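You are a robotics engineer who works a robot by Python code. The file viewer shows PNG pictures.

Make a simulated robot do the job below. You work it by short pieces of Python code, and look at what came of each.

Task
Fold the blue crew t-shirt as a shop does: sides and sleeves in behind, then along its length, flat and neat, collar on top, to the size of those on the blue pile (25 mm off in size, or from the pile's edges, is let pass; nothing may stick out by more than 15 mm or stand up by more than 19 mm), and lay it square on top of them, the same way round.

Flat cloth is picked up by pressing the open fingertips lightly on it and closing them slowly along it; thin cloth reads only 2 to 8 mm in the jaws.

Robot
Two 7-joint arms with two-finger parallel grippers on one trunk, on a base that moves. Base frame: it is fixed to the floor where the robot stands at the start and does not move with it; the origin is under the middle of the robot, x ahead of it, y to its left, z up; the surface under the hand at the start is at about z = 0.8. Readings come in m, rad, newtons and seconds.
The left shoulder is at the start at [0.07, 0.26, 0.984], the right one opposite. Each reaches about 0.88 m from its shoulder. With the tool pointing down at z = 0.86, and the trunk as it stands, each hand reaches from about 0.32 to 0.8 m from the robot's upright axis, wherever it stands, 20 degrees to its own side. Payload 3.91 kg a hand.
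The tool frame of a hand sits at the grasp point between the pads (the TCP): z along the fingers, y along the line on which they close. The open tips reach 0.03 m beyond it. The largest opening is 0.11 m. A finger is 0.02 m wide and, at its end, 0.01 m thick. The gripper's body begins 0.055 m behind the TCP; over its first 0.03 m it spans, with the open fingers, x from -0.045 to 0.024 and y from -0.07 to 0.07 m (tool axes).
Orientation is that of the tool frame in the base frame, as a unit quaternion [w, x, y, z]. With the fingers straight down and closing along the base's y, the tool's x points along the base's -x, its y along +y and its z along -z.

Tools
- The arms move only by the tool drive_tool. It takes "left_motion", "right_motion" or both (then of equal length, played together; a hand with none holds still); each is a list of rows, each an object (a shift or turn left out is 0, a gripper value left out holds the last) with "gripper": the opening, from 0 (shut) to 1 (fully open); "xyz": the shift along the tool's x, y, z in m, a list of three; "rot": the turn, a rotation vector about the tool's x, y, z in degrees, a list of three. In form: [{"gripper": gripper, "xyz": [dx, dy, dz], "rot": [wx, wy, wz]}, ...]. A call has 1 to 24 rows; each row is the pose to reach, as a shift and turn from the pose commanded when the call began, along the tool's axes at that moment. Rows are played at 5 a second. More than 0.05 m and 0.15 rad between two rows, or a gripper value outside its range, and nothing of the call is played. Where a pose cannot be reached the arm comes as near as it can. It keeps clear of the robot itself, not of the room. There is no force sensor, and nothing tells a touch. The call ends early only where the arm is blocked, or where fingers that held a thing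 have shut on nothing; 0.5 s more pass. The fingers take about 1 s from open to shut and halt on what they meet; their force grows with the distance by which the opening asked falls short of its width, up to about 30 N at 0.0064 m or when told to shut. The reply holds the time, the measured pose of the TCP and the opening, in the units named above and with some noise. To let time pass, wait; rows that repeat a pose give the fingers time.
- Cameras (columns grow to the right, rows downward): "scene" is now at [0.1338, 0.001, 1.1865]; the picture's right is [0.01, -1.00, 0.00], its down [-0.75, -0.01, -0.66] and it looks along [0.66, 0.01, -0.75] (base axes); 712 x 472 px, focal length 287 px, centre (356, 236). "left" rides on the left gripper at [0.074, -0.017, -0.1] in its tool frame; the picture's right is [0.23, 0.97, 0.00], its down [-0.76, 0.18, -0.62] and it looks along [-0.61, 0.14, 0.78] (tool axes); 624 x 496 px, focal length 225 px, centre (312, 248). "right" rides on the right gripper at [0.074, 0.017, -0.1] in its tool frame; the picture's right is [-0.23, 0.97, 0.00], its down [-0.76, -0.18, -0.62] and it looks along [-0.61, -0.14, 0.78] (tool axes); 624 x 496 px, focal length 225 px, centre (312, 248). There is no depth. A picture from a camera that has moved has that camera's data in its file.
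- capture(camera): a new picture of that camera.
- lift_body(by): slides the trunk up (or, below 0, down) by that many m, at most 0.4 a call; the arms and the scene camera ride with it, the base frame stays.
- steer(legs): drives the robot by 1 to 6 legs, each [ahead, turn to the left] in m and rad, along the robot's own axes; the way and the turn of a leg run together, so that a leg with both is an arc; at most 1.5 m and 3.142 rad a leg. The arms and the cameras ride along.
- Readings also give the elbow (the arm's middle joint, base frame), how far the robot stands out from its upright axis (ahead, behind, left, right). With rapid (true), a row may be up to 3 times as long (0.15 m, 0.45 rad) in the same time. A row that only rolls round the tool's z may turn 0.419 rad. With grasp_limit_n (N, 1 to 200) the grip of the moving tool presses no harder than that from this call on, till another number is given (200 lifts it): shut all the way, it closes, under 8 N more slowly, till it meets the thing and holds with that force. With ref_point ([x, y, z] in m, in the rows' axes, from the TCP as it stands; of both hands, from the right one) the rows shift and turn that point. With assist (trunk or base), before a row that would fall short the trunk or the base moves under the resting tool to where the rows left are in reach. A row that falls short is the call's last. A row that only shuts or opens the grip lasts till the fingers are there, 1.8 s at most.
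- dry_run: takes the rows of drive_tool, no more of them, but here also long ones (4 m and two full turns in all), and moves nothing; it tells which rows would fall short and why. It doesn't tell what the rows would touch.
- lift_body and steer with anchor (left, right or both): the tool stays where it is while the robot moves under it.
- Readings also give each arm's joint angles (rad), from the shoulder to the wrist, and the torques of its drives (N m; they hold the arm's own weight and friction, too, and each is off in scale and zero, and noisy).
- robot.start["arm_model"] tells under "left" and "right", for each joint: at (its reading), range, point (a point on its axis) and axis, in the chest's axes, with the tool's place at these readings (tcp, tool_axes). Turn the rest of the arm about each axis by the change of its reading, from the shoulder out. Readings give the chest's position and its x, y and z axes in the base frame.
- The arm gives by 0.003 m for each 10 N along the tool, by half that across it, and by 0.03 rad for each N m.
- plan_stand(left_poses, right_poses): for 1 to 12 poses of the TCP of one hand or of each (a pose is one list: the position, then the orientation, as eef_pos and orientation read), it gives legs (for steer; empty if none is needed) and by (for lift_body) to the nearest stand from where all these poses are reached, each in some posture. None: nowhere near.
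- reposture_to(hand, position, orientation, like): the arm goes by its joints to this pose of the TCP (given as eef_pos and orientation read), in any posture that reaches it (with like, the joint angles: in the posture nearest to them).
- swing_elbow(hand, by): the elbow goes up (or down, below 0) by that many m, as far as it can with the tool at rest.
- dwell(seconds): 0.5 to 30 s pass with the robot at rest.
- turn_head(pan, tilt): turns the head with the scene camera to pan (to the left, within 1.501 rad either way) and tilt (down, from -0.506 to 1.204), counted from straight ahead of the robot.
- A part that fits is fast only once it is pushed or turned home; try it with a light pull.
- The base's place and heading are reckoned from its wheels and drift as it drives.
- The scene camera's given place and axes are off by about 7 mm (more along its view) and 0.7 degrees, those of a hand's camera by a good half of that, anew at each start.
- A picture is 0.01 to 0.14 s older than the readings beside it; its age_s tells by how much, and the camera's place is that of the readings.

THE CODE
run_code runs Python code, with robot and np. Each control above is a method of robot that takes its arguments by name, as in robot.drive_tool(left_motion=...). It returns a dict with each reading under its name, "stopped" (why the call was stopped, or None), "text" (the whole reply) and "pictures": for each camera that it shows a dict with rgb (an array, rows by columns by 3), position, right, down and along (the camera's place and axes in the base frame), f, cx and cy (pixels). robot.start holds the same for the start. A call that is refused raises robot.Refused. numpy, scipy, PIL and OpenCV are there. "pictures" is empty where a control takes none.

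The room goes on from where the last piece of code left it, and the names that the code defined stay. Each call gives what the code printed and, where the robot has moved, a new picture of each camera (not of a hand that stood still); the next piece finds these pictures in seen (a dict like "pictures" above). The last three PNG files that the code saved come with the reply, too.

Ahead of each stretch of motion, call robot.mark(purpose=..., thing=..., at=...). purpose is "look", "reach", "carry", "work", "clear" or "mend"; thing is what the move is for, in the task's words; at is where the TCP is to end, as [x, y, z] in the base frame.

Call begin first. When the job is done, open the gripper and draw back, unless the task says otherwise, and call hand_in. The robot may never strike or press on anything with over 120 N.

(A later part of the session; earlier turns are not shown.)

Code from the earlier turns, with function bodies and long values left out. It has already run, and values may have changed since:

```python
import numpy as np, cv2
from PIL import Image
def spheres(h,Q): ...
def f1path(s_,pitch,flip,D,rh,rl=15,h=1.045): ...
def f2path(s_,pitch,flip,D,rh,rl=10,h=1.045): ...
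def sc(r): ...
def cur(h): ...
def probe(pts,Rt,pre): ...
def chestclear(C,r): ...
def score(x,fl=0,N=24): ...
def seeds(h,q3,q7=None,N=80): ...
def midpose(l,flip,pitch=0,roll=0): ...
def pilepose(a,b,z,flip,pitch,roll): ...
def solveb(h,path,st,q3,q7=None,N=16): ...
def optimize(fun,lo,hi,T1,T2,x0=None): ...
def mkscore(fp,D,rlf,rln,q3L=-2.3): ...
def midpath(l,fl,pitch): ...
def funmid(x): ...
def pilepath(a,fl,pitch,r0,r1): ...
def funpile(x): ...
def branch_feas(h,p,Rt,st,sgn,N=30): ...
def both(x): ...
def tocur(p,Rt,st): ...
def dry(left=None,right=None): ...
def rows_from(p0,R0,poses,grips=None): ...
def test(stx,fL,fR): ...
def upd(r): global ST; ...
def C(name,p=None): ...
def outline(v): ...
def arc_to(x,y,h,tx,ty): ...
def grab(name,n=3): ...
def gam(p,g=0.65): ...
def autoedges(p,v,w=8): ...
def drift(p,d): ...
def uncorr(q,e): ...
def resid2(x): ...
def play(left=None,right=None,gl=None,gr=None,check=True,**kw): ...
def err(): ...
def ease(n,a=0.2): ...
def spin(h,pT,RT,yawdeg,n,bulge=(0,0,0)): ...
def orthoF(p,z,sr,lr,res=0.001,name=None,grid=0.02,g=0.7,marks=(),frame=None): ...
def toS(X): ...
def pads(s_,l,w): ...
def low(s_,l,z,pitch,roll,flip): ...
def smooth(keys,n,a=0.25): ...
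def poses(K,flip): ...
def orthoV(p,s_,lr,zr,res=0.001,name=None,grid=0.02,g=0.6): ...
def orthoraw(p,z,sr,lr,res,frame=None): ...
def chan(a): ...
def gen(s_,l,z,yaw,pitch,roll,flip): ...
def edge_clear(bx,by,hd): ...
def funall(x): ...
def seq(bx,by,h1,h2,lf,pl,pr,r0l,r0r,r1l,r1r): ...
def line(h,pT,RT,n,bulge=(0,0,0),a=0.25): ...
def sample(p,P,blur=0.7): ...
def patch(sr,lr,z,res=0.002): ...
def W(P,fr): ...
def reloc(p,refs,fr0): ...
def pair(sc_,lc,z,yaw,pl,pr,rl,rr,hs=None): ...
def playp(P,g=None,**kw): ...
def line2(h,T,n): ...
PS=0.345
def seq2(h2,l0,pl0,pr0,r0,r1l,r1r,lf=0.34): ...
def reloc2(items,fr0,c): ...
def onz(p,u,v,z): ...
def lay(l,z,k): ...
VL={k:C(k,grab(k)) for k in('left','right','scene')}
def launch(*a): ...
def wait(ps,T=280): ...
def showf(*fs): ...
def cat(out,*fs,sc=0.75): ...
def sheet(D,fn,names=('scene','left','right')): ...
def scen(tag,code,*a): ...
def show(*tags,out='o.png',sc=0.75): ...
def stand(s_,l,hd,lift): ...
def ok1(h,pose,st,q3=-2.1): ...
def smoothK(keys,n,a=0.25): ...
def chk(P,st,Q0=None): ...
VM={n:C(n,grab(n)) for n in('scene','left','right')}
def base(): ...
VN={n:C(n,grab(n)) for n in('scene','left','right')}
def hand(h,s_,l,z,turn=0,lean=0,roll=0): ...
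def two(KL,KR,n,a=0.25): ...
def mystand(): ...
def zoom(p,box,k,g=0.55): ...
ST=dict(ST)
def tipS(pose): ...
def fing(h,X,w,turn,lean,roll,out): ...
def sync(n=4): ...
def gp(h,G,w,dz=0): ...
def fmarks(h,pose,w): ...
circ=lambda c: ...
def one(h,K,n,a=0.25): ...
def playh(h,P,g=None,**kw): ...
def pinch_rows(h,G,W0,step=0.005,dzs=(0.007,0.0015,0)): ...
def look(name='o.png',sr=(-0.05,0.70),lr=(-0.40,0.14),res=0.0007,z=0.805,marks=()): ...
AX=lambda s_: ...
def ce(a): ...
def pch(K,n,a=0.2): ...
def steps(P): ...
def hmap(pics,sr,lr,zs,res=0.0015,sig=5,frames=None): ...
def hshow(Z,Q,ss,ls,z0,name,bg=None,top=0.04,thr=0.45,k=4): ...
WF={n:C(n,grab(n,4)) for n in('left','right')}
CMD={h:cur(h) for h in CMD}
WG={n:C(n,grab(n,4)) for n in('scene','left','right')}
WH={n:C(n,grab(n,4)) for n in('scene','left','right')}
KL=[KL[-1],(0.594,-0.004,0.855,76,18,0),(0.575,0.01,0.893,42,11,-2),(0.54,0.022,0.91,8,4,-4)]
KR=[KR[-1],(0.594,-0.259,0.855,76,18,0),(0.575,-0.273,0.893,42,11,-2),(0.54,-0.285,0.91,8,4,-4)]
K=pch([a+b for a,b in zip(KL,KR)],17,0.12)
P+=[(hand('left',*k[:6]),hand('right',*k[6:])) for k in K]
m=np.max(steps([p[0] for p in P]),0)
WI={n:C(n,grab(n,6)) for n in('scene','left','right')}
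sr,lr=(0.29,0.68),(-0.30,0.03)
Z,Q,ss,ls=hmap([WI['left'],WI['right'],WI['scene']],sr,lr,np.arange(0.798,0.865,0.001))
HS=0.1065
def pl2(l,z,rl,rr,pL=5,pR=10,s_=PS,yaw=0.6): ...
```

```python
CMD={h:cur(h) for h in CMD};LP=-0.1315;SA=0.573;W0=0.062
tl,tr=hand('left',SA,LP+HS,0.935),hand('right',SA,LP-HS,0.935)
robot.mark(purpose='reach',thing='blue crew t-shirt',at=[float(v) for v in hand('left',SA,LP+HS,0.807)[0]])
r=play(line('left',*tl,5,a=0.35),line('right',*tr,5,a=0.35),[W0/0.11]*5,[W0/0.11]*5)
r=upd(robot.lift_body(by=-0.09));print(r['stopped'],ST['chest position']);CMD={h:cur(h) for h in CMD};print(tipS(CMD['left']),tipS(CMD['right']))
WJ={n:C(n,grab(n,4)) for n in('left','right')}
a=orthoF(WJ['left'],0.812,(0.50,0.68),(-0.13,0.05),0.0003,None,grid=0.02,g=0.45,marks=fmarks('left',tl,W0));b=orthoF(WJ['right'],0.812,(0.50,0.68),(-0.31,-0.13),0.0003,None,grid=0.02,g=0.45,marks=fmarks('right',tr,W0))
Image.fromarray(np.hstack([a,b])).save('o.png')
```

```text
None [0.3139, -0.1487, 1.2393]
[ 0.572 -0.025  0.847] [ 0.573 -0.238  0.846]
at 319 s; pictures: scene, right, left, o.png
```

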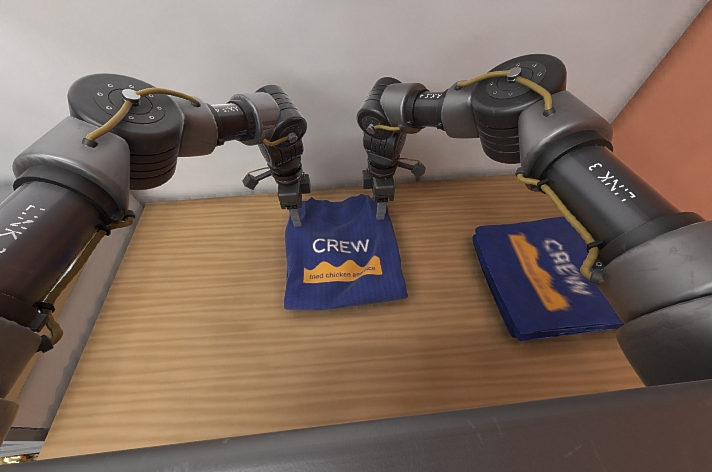

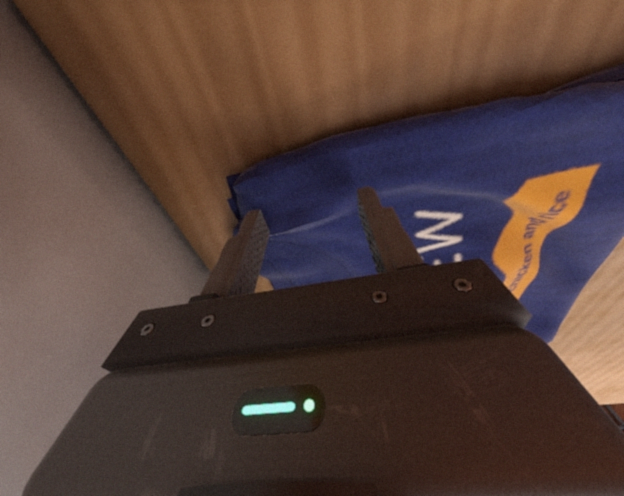

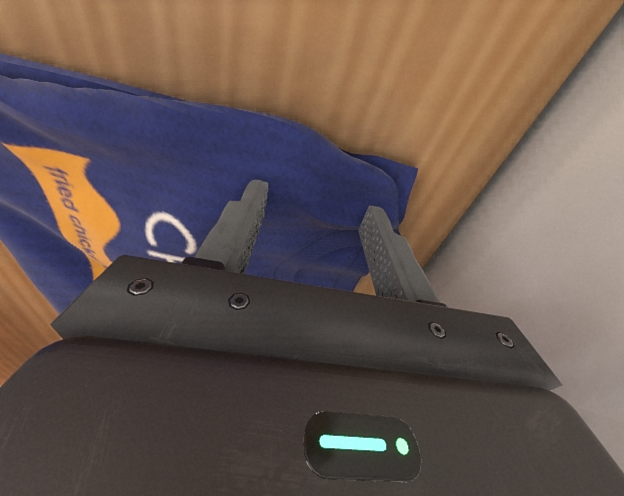

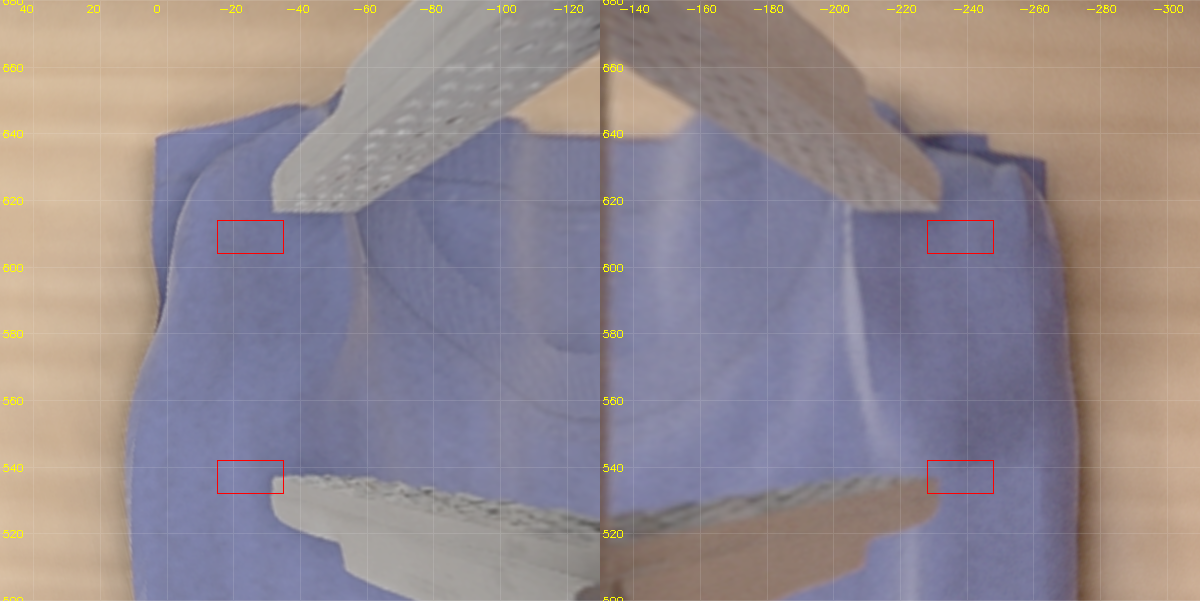

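```python
def pr_(s_,z,roll=0,hs=None,lean=0):
    hs=HS if hs is None else hs;return hand('left',s_,LP+hs,z,0,lean,roll),hand('right',s_,LP-hs,z,0,lean,roll)
ZP=0.8066
P=[pr_(SA,z) for z in(0.832,0.818,0.810,ZP,ZP)];ws=list(np.arange(0.057,0.014,-0.005))
r=playp(P,[W0/0.11]*5);err()
P=[pr_(SA,ZP)]*(len(ws)+1);r=playp(P,[w/0.11 for w in ws]+[0]);err()
if min(ST['left_grip_width'],ST['right_grip_width'])>0.005:
    robot.mark(purpose='carry',thing='blue crew t-shirt',at=[float(v) for v in pl2(-0.70,0.88,-20,-20)[0][0]])
    P=[pr_(s_,z,0,HS+0.001) for s_,z in((SA,0.812),(0.572,0.828),(0.569,0.848),(0.565,0.866),(0.562,0.876))]
    r=playp(P);err()
```

```text
left err mm [ 0.2 -0.6  2.6] deg [0.2 0.2 0.2] w 0.0615 q [1.499, -0.084, -2.185, 0.787, -1.07, 0.361, 0.993] tau [21.53, -1.24, 2.68, -3.41, -0.15, -0.09, -0.15]
right err mm [-0.2  0.3  2.7] deg [ 0.1 -0.2  0.1] w 0.0623 q [1.499, 0.024, -2.112, 0.874, -1.093, 0.278, 0.932] tau [17.26, -0.84, 5.02, -1.17, -0.14, 0.31, 0.01]
STOPPED stopped in row 5 (left hand): the held thing left the tool; the commanded pose is now the measured one
left err mm [0. 0. 0.] deg [0. 0. 0.] w 0.0374 q [1.504, -0.077, -2.176, 0.805, -1.073, 0.353, 0.997] tau [23.18, -1.24, 4.05, -2.93, 0.03, -0.06, -0.26]
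right err mm [0. 0. 0.] deg [0. 0. 0.] w 0.0377 q [1.501, 0.031, -2.105, 0.881, -1.094, 0.279, 0.935] tau [19.0, 0.07, 5.43, -1.39, 0.07, -0.11, 0.09]
left err mm [ 0.4  0.5 -1.3] deg [ 0.2 -0.3 -0.1] w 0.0365 q [1.63, 0.016, -2.065, 1.037, -1.164, 0.291, 1.073] tau [24.25, 0.2, 5.52, -4.24, -0.07, 0.01, -0.13]
right err mm [ 0.8  0.6 -0.9] deg [-0.2 -0.  -0.1] w 0.0371 q [1.62, 0.101, -2.018, 1.077, -1.199, 0.246, 1.009] tau [20.3, 0.15, 7.65, -1.6, -0.14, 0.12, 0.02]
at 324 s; pictures: scene, right, left
```

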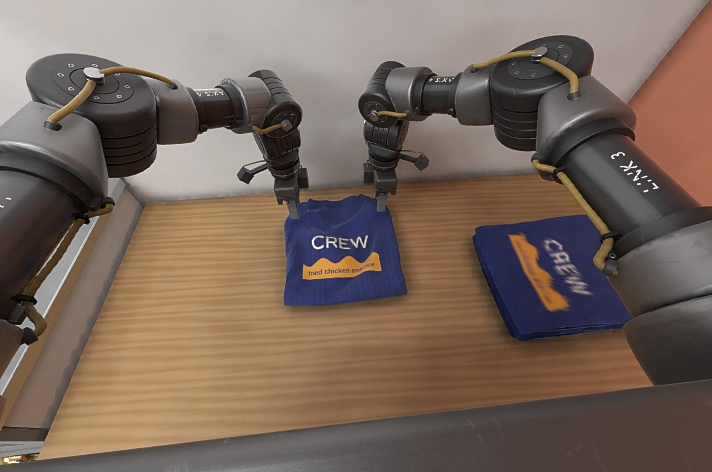

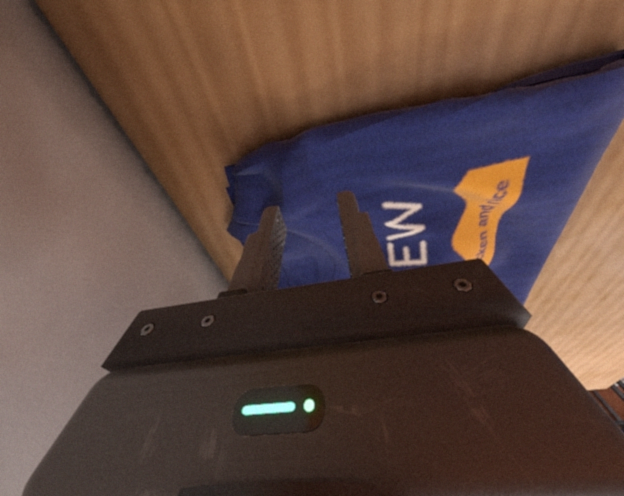

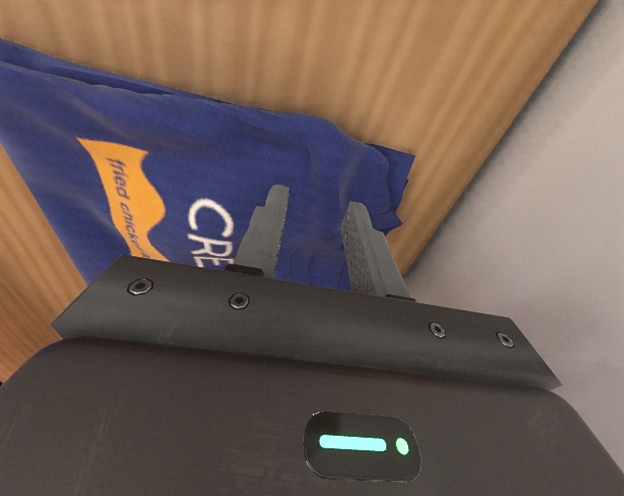

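```python
WK={n:C(n,grab(n,5)) for n in('scene','left','right')}
def two_ortho(V,z=0.812,sr=(0.48,0.68),res=0.0003):
    return np.hstack([orthoF(V['left'],z,sr,(-0.13,0.05),res,None,grid=0.02,g=0.45),orthoF(V['right'],z,sr,(-0.31,-0.13),res,None,grid=0.02,g=0.45)])
Image.fromarray(np.vstack([two_ortho(WJ),two_ortho(WK)])).save('o.png')
orthoF(WK['scene'],0.82,(0.27,0.71),(-0.33,0.07),0.0005,'o2.png',grid=0.02,g=0.5);
Image.fromarray(np.vstack([zoom(WK['left'],(130,50,450,260),3.8,0.45),zoom(WK['right'],(190,60,510,270),3.8,0.45)])).save('o3.png')
```

```text
at 324 s; pictures: o.png, o2.png, o3.png
```

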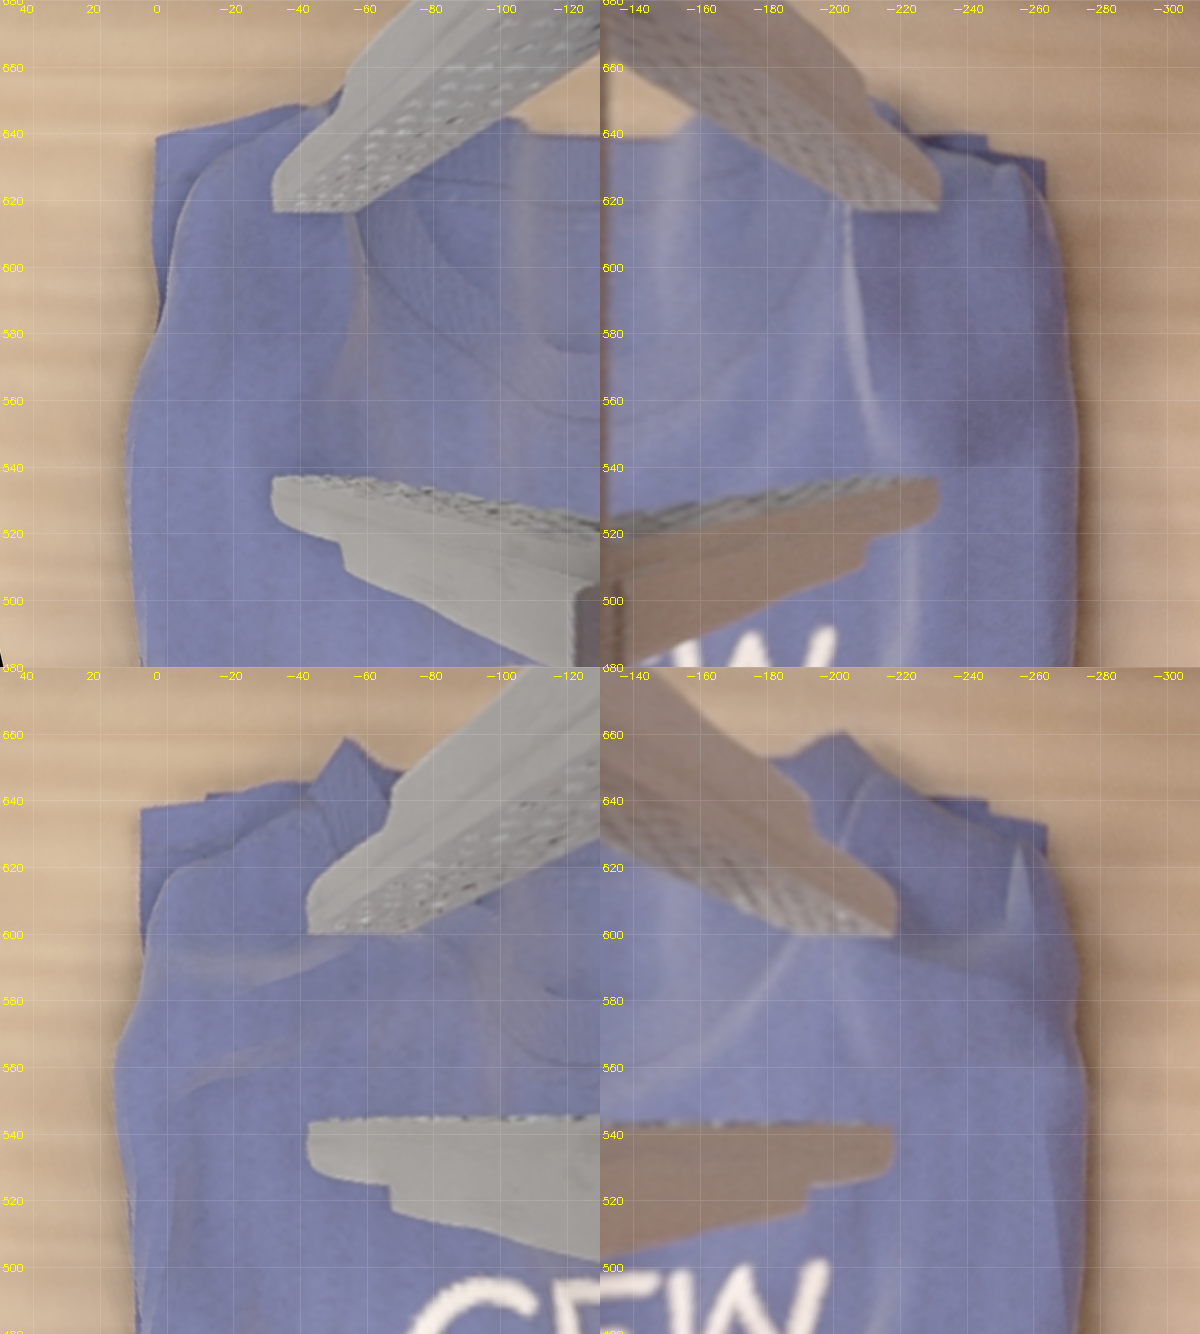

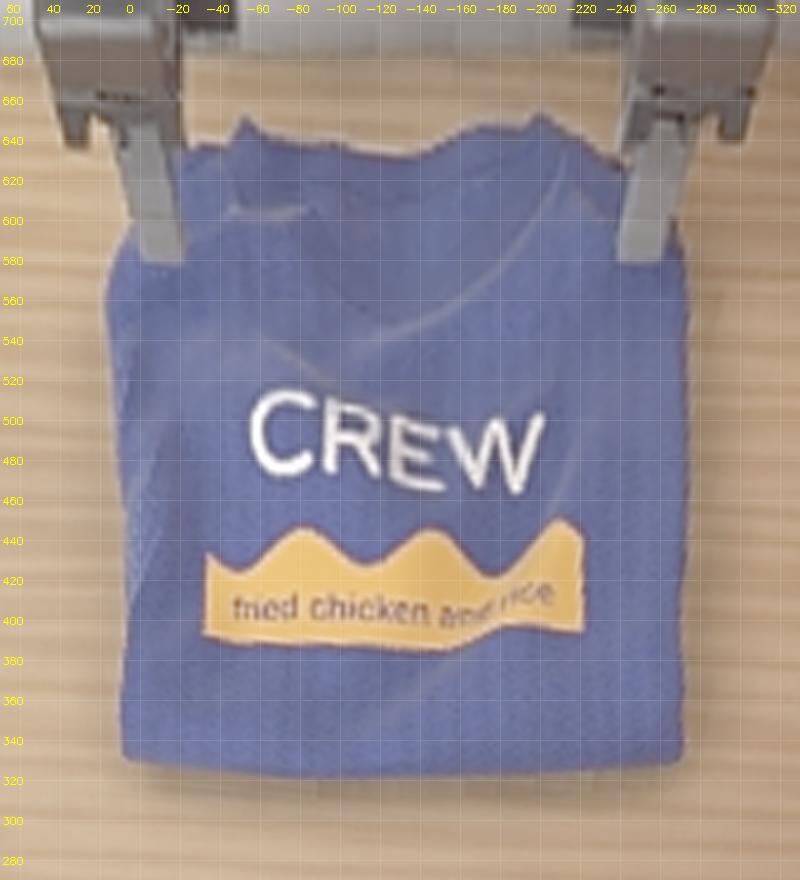

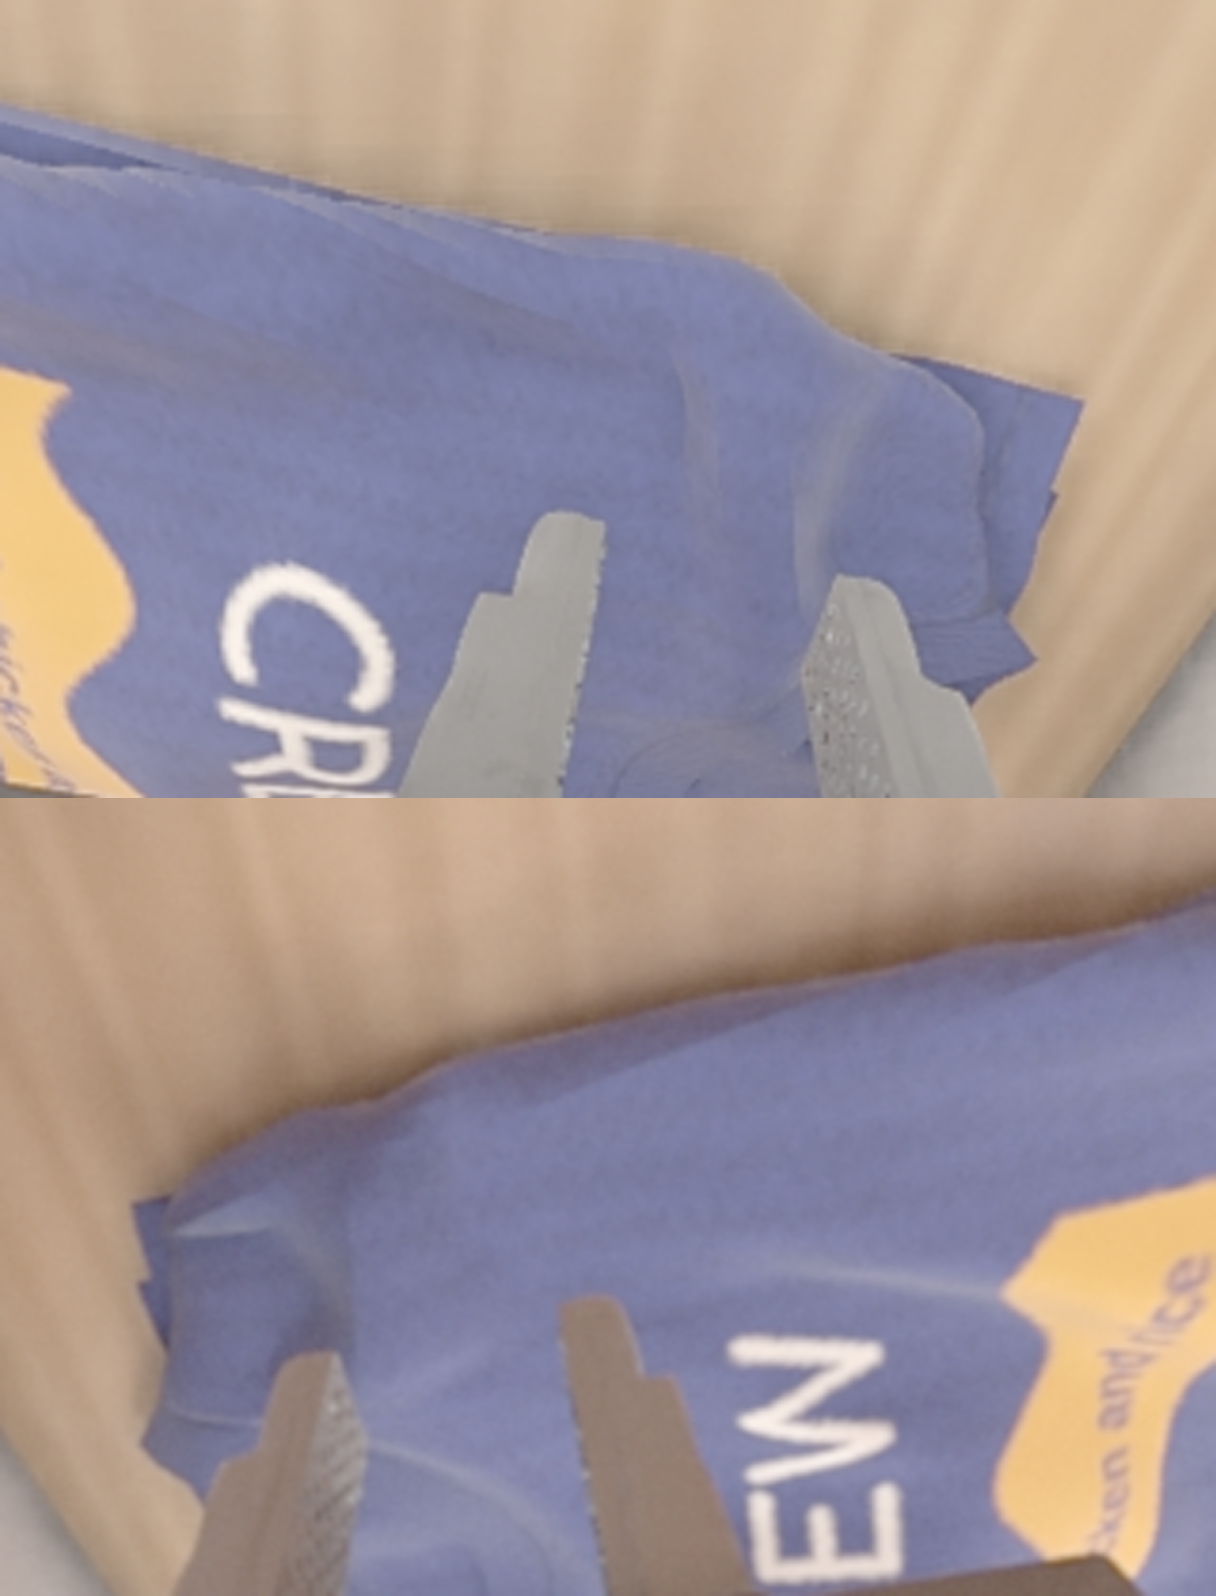

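```python
import inspect
V={k:C(k,grab(k,3)) for k in('scene','left','right')}
Image.fromarray(np.hstack([gam(V['left'],0.5)['rgb'],gam(V['right'],0.5)['rgb']])).save('a.png')
Image.fromarray(cv2.resize(gam(V['scene'],0.6)['rgb'],None,fx=2,fy=2,interpolation=cv2.INTER_CUBIC)).save('b.png')
Image.fromarray(two_ortho(V,z=0.818,sr=(0.46,0.70))).save('c.png')
err()
```

```text
left err mm [ 0.4  0.5 -1.3] deg [ 0.2 -0.3 -0.1] w 0.0365 q [1.63, 0.016, -2.065, 1.037, -1.164, 0.291, 1.073] tau [24.25, 0.2, 5.52, -4.24, -0.07, 0.01, -0.13]
right err mm [ 0.8  0.6 -0.9] deg [-0.2 -0.  -0.1] w 0.0371 q [1.62, 0.101, -2.018, 1.077, -1.199, 0.246, 1.009] tau [20.3, 0.15, 7.65, -1.6, -0.14, 0.12, 0.02]
at 324 s; pictures: a.png, b.png, c.png
```

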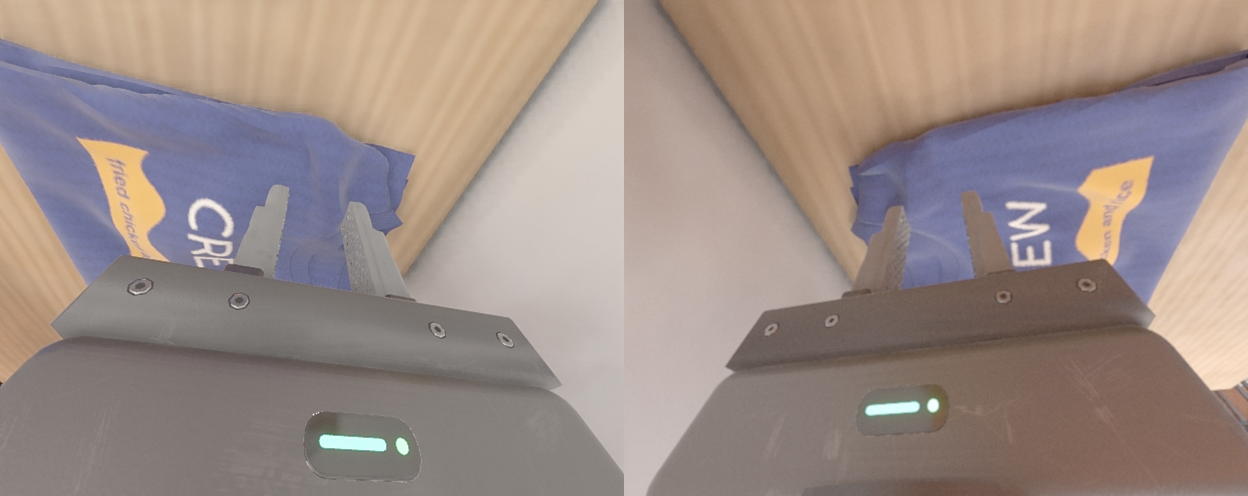

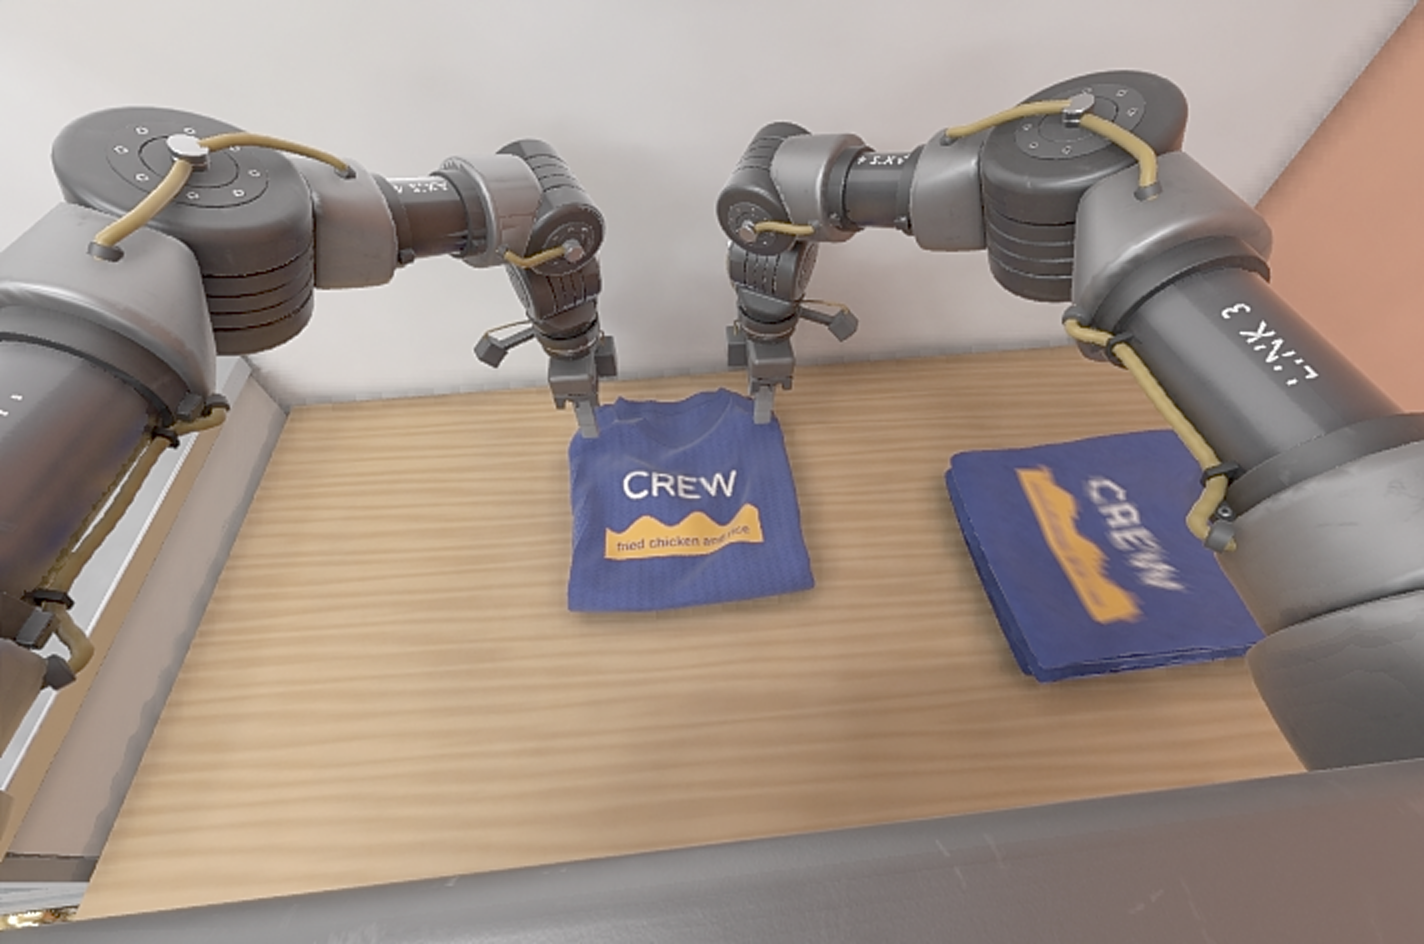

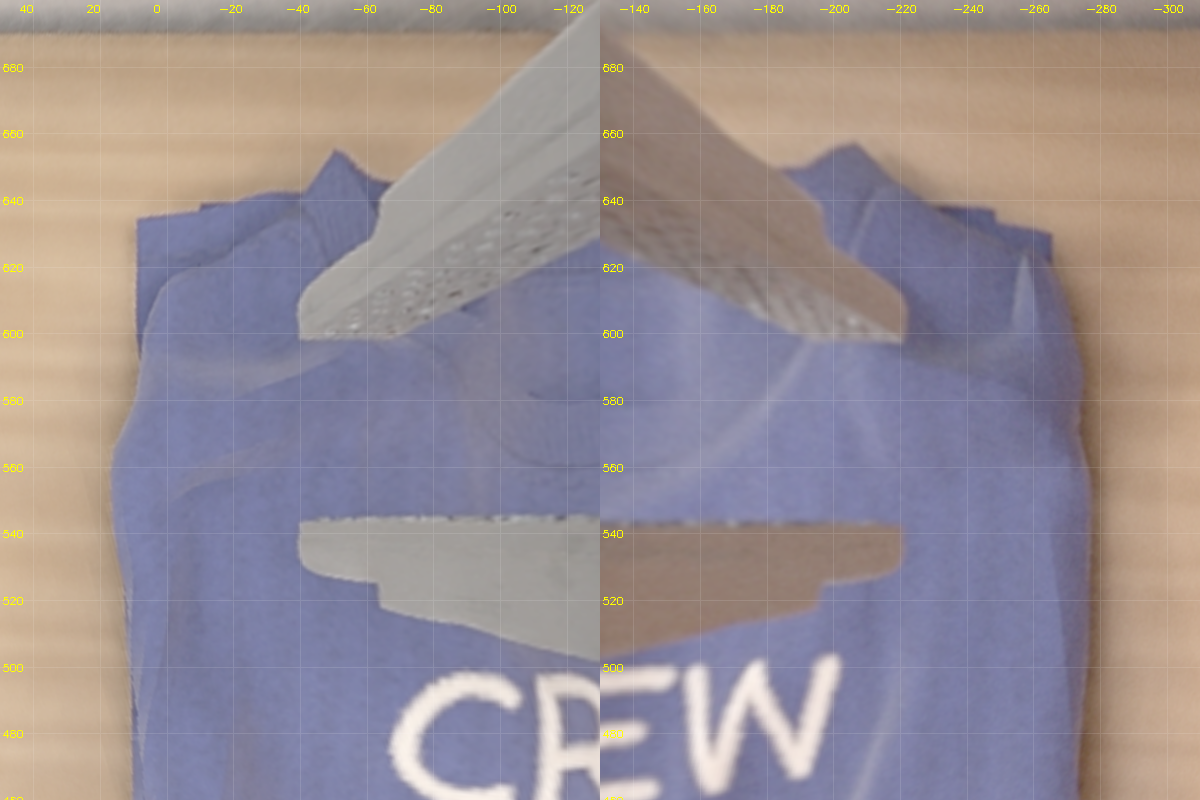

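```python
def ispic(v):return isinstance(v,dict) and 'rgb' in v
L=[]
for k,v in list(globals().items()):
    if ispic(v):L.append((k,'pic',v['rgb'].shape[:2],np.round(toS(v['position']),2).tolist()))
    elif isinstance(v,dict) and v and all(ispic(x) for x in v.values()):L.append((k,{n:np.round(toS(x['position']),2).tolist() for n,x in v.items()}))
for x in L:print(x)
import os,glob
print(os.getcwd(),sorted(glob.glob('*'))[:200])
```

```text
('seen', {'scene': [0.07, -0.12, 1.43], 'right': [0.55, -0.31, 1.01], 'left': [0.54, 0.05, 1.0]})
('p', 'pic', (472, 712), [0.07, -0.13, 1.52])
('P0', {'scene': [-0.23, 0.05, 1.19], 'right': [-0.09, -0.09, 1.13], 'left': [0.15, 0.28, 1.16]})
('S', 'pic', (472, 712), [-0.23, 0.05, 1.19])
('R', 'pic', (496, 624), [-0.09, -0.09, 1.13])
('S1', 'pic', (472, 712), [-0.27, -0.02, 1.19])
('G', 'pic', (472, 712), [-0.23, 0.04, 1.18])
('PIC', {'S': [-0.23, 0.05, 1.19], 'S1': [-0.27, -0.02, 1.19], 'R': [-0.09, -0.09, 1.13], 'L': [0.15, 0.28, 1.16]})
('Sc', 'pic', (472, 712), [-0.23, 0.04, 1.18])
('S1c', 'pic', (472, 712), [-0.28, -0.02, 1.18])
('Rc_', 'pic', (496, 624), [-0.09, -0.09, 1.14])
('pl', 'pic', (496, 624), [0.18, 0.09, 0.98])
('V1', {'scene': [0.0, 0.12, 1.37], 'left': [0.44, 0.18, 1.36], 'right': [0.11, -0.11, 1.34]})
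('RAW2', {'scene': [-0.02, 0.0, 1.38], 'left': [0.33, -0.28, 1.36], 'right': [-0.12, -0.24, 1.33]})
('V2', {'scene': [-0.02, -0.01, 1.37], 'left': [0.33, -0.29, 1.36], 'right': [-0.12, -0.24, 1.34]})
('RAW1', {'scene': [-0.0, 0.12, 1.38], 'left': [0.44, 0.19, 1.36], 'right': [0.11, -0.11, 1.33]})
('V', {'scene': [0.07, -0.13, 1.43], 'left': [0.54, 0.04, 1.0], 'right': [0.54, -0.31, 1.01]})
('VA', {'left': [0.66, -0.12, 1.01], 'right': [-0.05, -0.13, 0.99], 'scene': [-0.02, -0.01, 1.37]})
('Lflat', 'pic', (496, 624), [0.44, 0.19, 1.36])
('N', {'scene': [-0.03, -0.22, 1.52], 'left': [0.52, -0.41, 0.98], 'right': [0.13, -0.43, 0.97]})
('VB', {'left': [0.65, -0.12, 0.95], 'right': [-0.05, -0.12, 0.93], 'scene': [-0.02, -0.01, 1.37]})
('VC', {'left': [0.65, -0.34, 1.19], 'right': [-0.05, -0.38, 1.18], 'scene': [-0.02, -0.01, 1.37]})
('VD', {'left': [0.66, -0.1, 0.94], 'right': [-0.05, -0.13, 0.94], 'scene': [-0.02, -0.01, 1.37]})
('VE', {'left': [0.65, -0.06, 1.0], 'right': [-0.05, -0.13, 1.0], 'scene': [-0.02, -0.01, 1.37]})
('VF', {'left': [0.22, -0.2, 1.11], 'right': [-0.03, -0.5, 1.1], 'scene': [-0.02, -0.01, 1.51]})
('VG', {'left': [0.33, -0.08, 1.11], 'right': [0.35, -0.46, 1.1], 'scene': [0.02, -0.16, 1.52]})
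('VH', {'left': [0.47, -0.1, 1.3], 'right': [0.48, -0.48, 1.29], 'scene': [0.02, -0.16, 1.52]})
('VI', {'left': [0.34, -0.48, 1.3], 'right': [0.1, -0.77, 1.29], 'scene': [-0.04, -0.23, 1.52]})
('VJ', {'left': [0.5, -0.71, 1.24], 'right': [0.12, -0.74, 1.24], 'scene': [-0.04, -0.23, 1.52]})
('VK', {'left': [0.51, -0.52, 1.12], 'right': [0.13, -0.54, 1.12], 'scene': [-0.04, -0.23, 1.52]})
('VL', {'left': [0.51, -0.41, 0.97], 'right': [0.13, -0.43, 0.97], 'scene': [-0.04, -0.23, 1.52]})
('Ls', 'pic', (496, 624), [0.51, -0.41, 0.97])
('Rs', 'pic', (496, 624), [0.13, -0.43, 0.97])
('Ss', 'pic', (472, 712), [-0.04, -0.23, 1.52])
('VM', {'scene': [0.06, -0.13, 1.52], 'left': [0.39, 0.05, 1.27], 'right': [0.39, -0.3, 1.28]})
('VN', {'scene': [0.06, -0.13, 1.52], 'left': [0.29, 0.05, 0.93], 'right': [0.29, -0.3, 0.94]})
('VO', {'scene': [0.06, -0.13, 1.52], 'left': [0.48, 0.12, 1.0], 'right': [0.49, -0.39, 1.01]})
('VP', {'left': [0.52, 0.08, 0.93], 'right': [0.52, -0.37, 0.93]})
('VQ', {'left': [0.51, 0.07, 0.9], 'right': [0.51, -0.35, 0.9]})
('VR', {'scene': [0.06, -0.13, 1.52], 'left': [0.3, 0.11, 1.05], 'right': [0.3, -0.4, 1.06]})
('VS', {'scene': [-0.16, -0.13, 1.52], 'left': [0.07, 0.11, 1.05], 'right': [0.08, -0.4, 1.06]})
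('VT', {'scene': [-0.16, -0.13, 1.52], 'left': [0.11, 0.06, 0.95], 'right': [0.12, -0.35, 0.95]})
('VU', {'scene': [-0.16, -0.13, 1.52], 'left': [0.17, 0.21, 1.05], 'right': [0.16, -0.5, 1.05]})
('pv', 'pic', (472, 712), [-0.16, -0.13, 1.52])
('VV', {'scene': [-0.16, -0.13, 1.52], 'left': [0.11, 0.17, 1.07], 'right': [0.11, -0.48, 1.08]})
('VW', {'scene': [0.07, -0.13, 1.52], 'left': [0.56, 0.09, 0.97], 'right': [0.55, -0.38, 0.98]})
('VX', {'scene': [0.07, -0.13, 1.52], 'left': [0.49, -0.01, 0.95], 'right': [0.47, -0.27, 0.95]})
('VY', {'scene': [0.07, -0.13, 1.52], 'left': [0.51, -0.04, 0.92], 'right': [0.48, -0.2, 0.92]})
('VZ', {'scene': [0.07, -0.13, 1.52], 'left': [0.51, -0.03, 0.92], 'right': [0.48, -0.22, 0.92]})
('WA', {'scene': [0.07, -0.13, 1.52], 'left': [0.35, 0.14, 1.07], 'right': [0.35, -0.4, 1.08]})
('WB', {'scene': [0.07, -0.13, 1.52], 'left': [0.64, -0.06, 0.98], 'right': [0.62, -0.3, 1.01]})
('WC', {'scene': [0.07, -0.13, 1.52], 'left': [0.52, 0.04, 1.06], 'right': [0.63, -0.19, 0.97]})
('WD', {'scene': [0.07, -0.13, 1.52], 'left': [0.42, 0.07, 1.06], 'right': [0.43, -0.32, 1.07]})
('WE', {'scene': [-0.17, -0.13, 1.52], 'left': [0.18, 0.06, 1.06], 'right': [0.18, -0.32, 1.06]})
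('WF', {'left': [0.09, 0.03, 0.96], 'right': [0.1, -0.28, 0.97]})
('WG', {'scene': [0.07, -0.13, 1.52], 'left': [0.35, 0.07, 1.03], 'right': [0.35, -0.33, 1.04]})
('WH', {'scene': [0.07, -0.13, 1.52], 'left': [0.48, -0.03, 0.94], 'right': [0.47, -0.24, 0.94]})
('WI', {'scene': [0.07, -0.13, 1.52], 'left': [0.5, 0.09, 1.03], 'right': [0.5, -0.36, 1.04]})
('WJ', {'left': [0.55, 0.04, 0.97], 'right': [0.55, -0.31, 0.98]})
('WK', {'scene': [0.07, -0.13, 1.43], 'left': [0.54, 0.04, 1.0], 'right': [0.54, -0.31, 1.01]})
/workdir/runs/start0 ['a.png', 'b.png', 'c.png', 'c1.png', 'c2.png', 'c3.png', 'now.json', 'o.png', 'o2.png', 'o3.png', 'pics', 'printed.txt', 's0.png', 's1.png', 'sim', 'v0.png', 'v1.png']
at 324 s; pictures: none, as the robot has not moved
```

```python
def pairimg(Vv,box=(130,100,500,330),k=2):
    return np.hstack([zoom(Vv[h],box,k,0.5) for h in('left','right')])
Image.fromarray(np.vstack([pairimg(x) for x in (WF,WG,WH)])).save('a.png')
Image.fromarray(np.vstack([pairimg(x) for x in (WI,WJ,WK)])).save('b.png')
Image.fromarray(np.vstack([pairimg(x) for x in (VL,VM,VN)])).save('c.png')
```

```text
at 324 s; pictures: a.png, b.png, c.png
```

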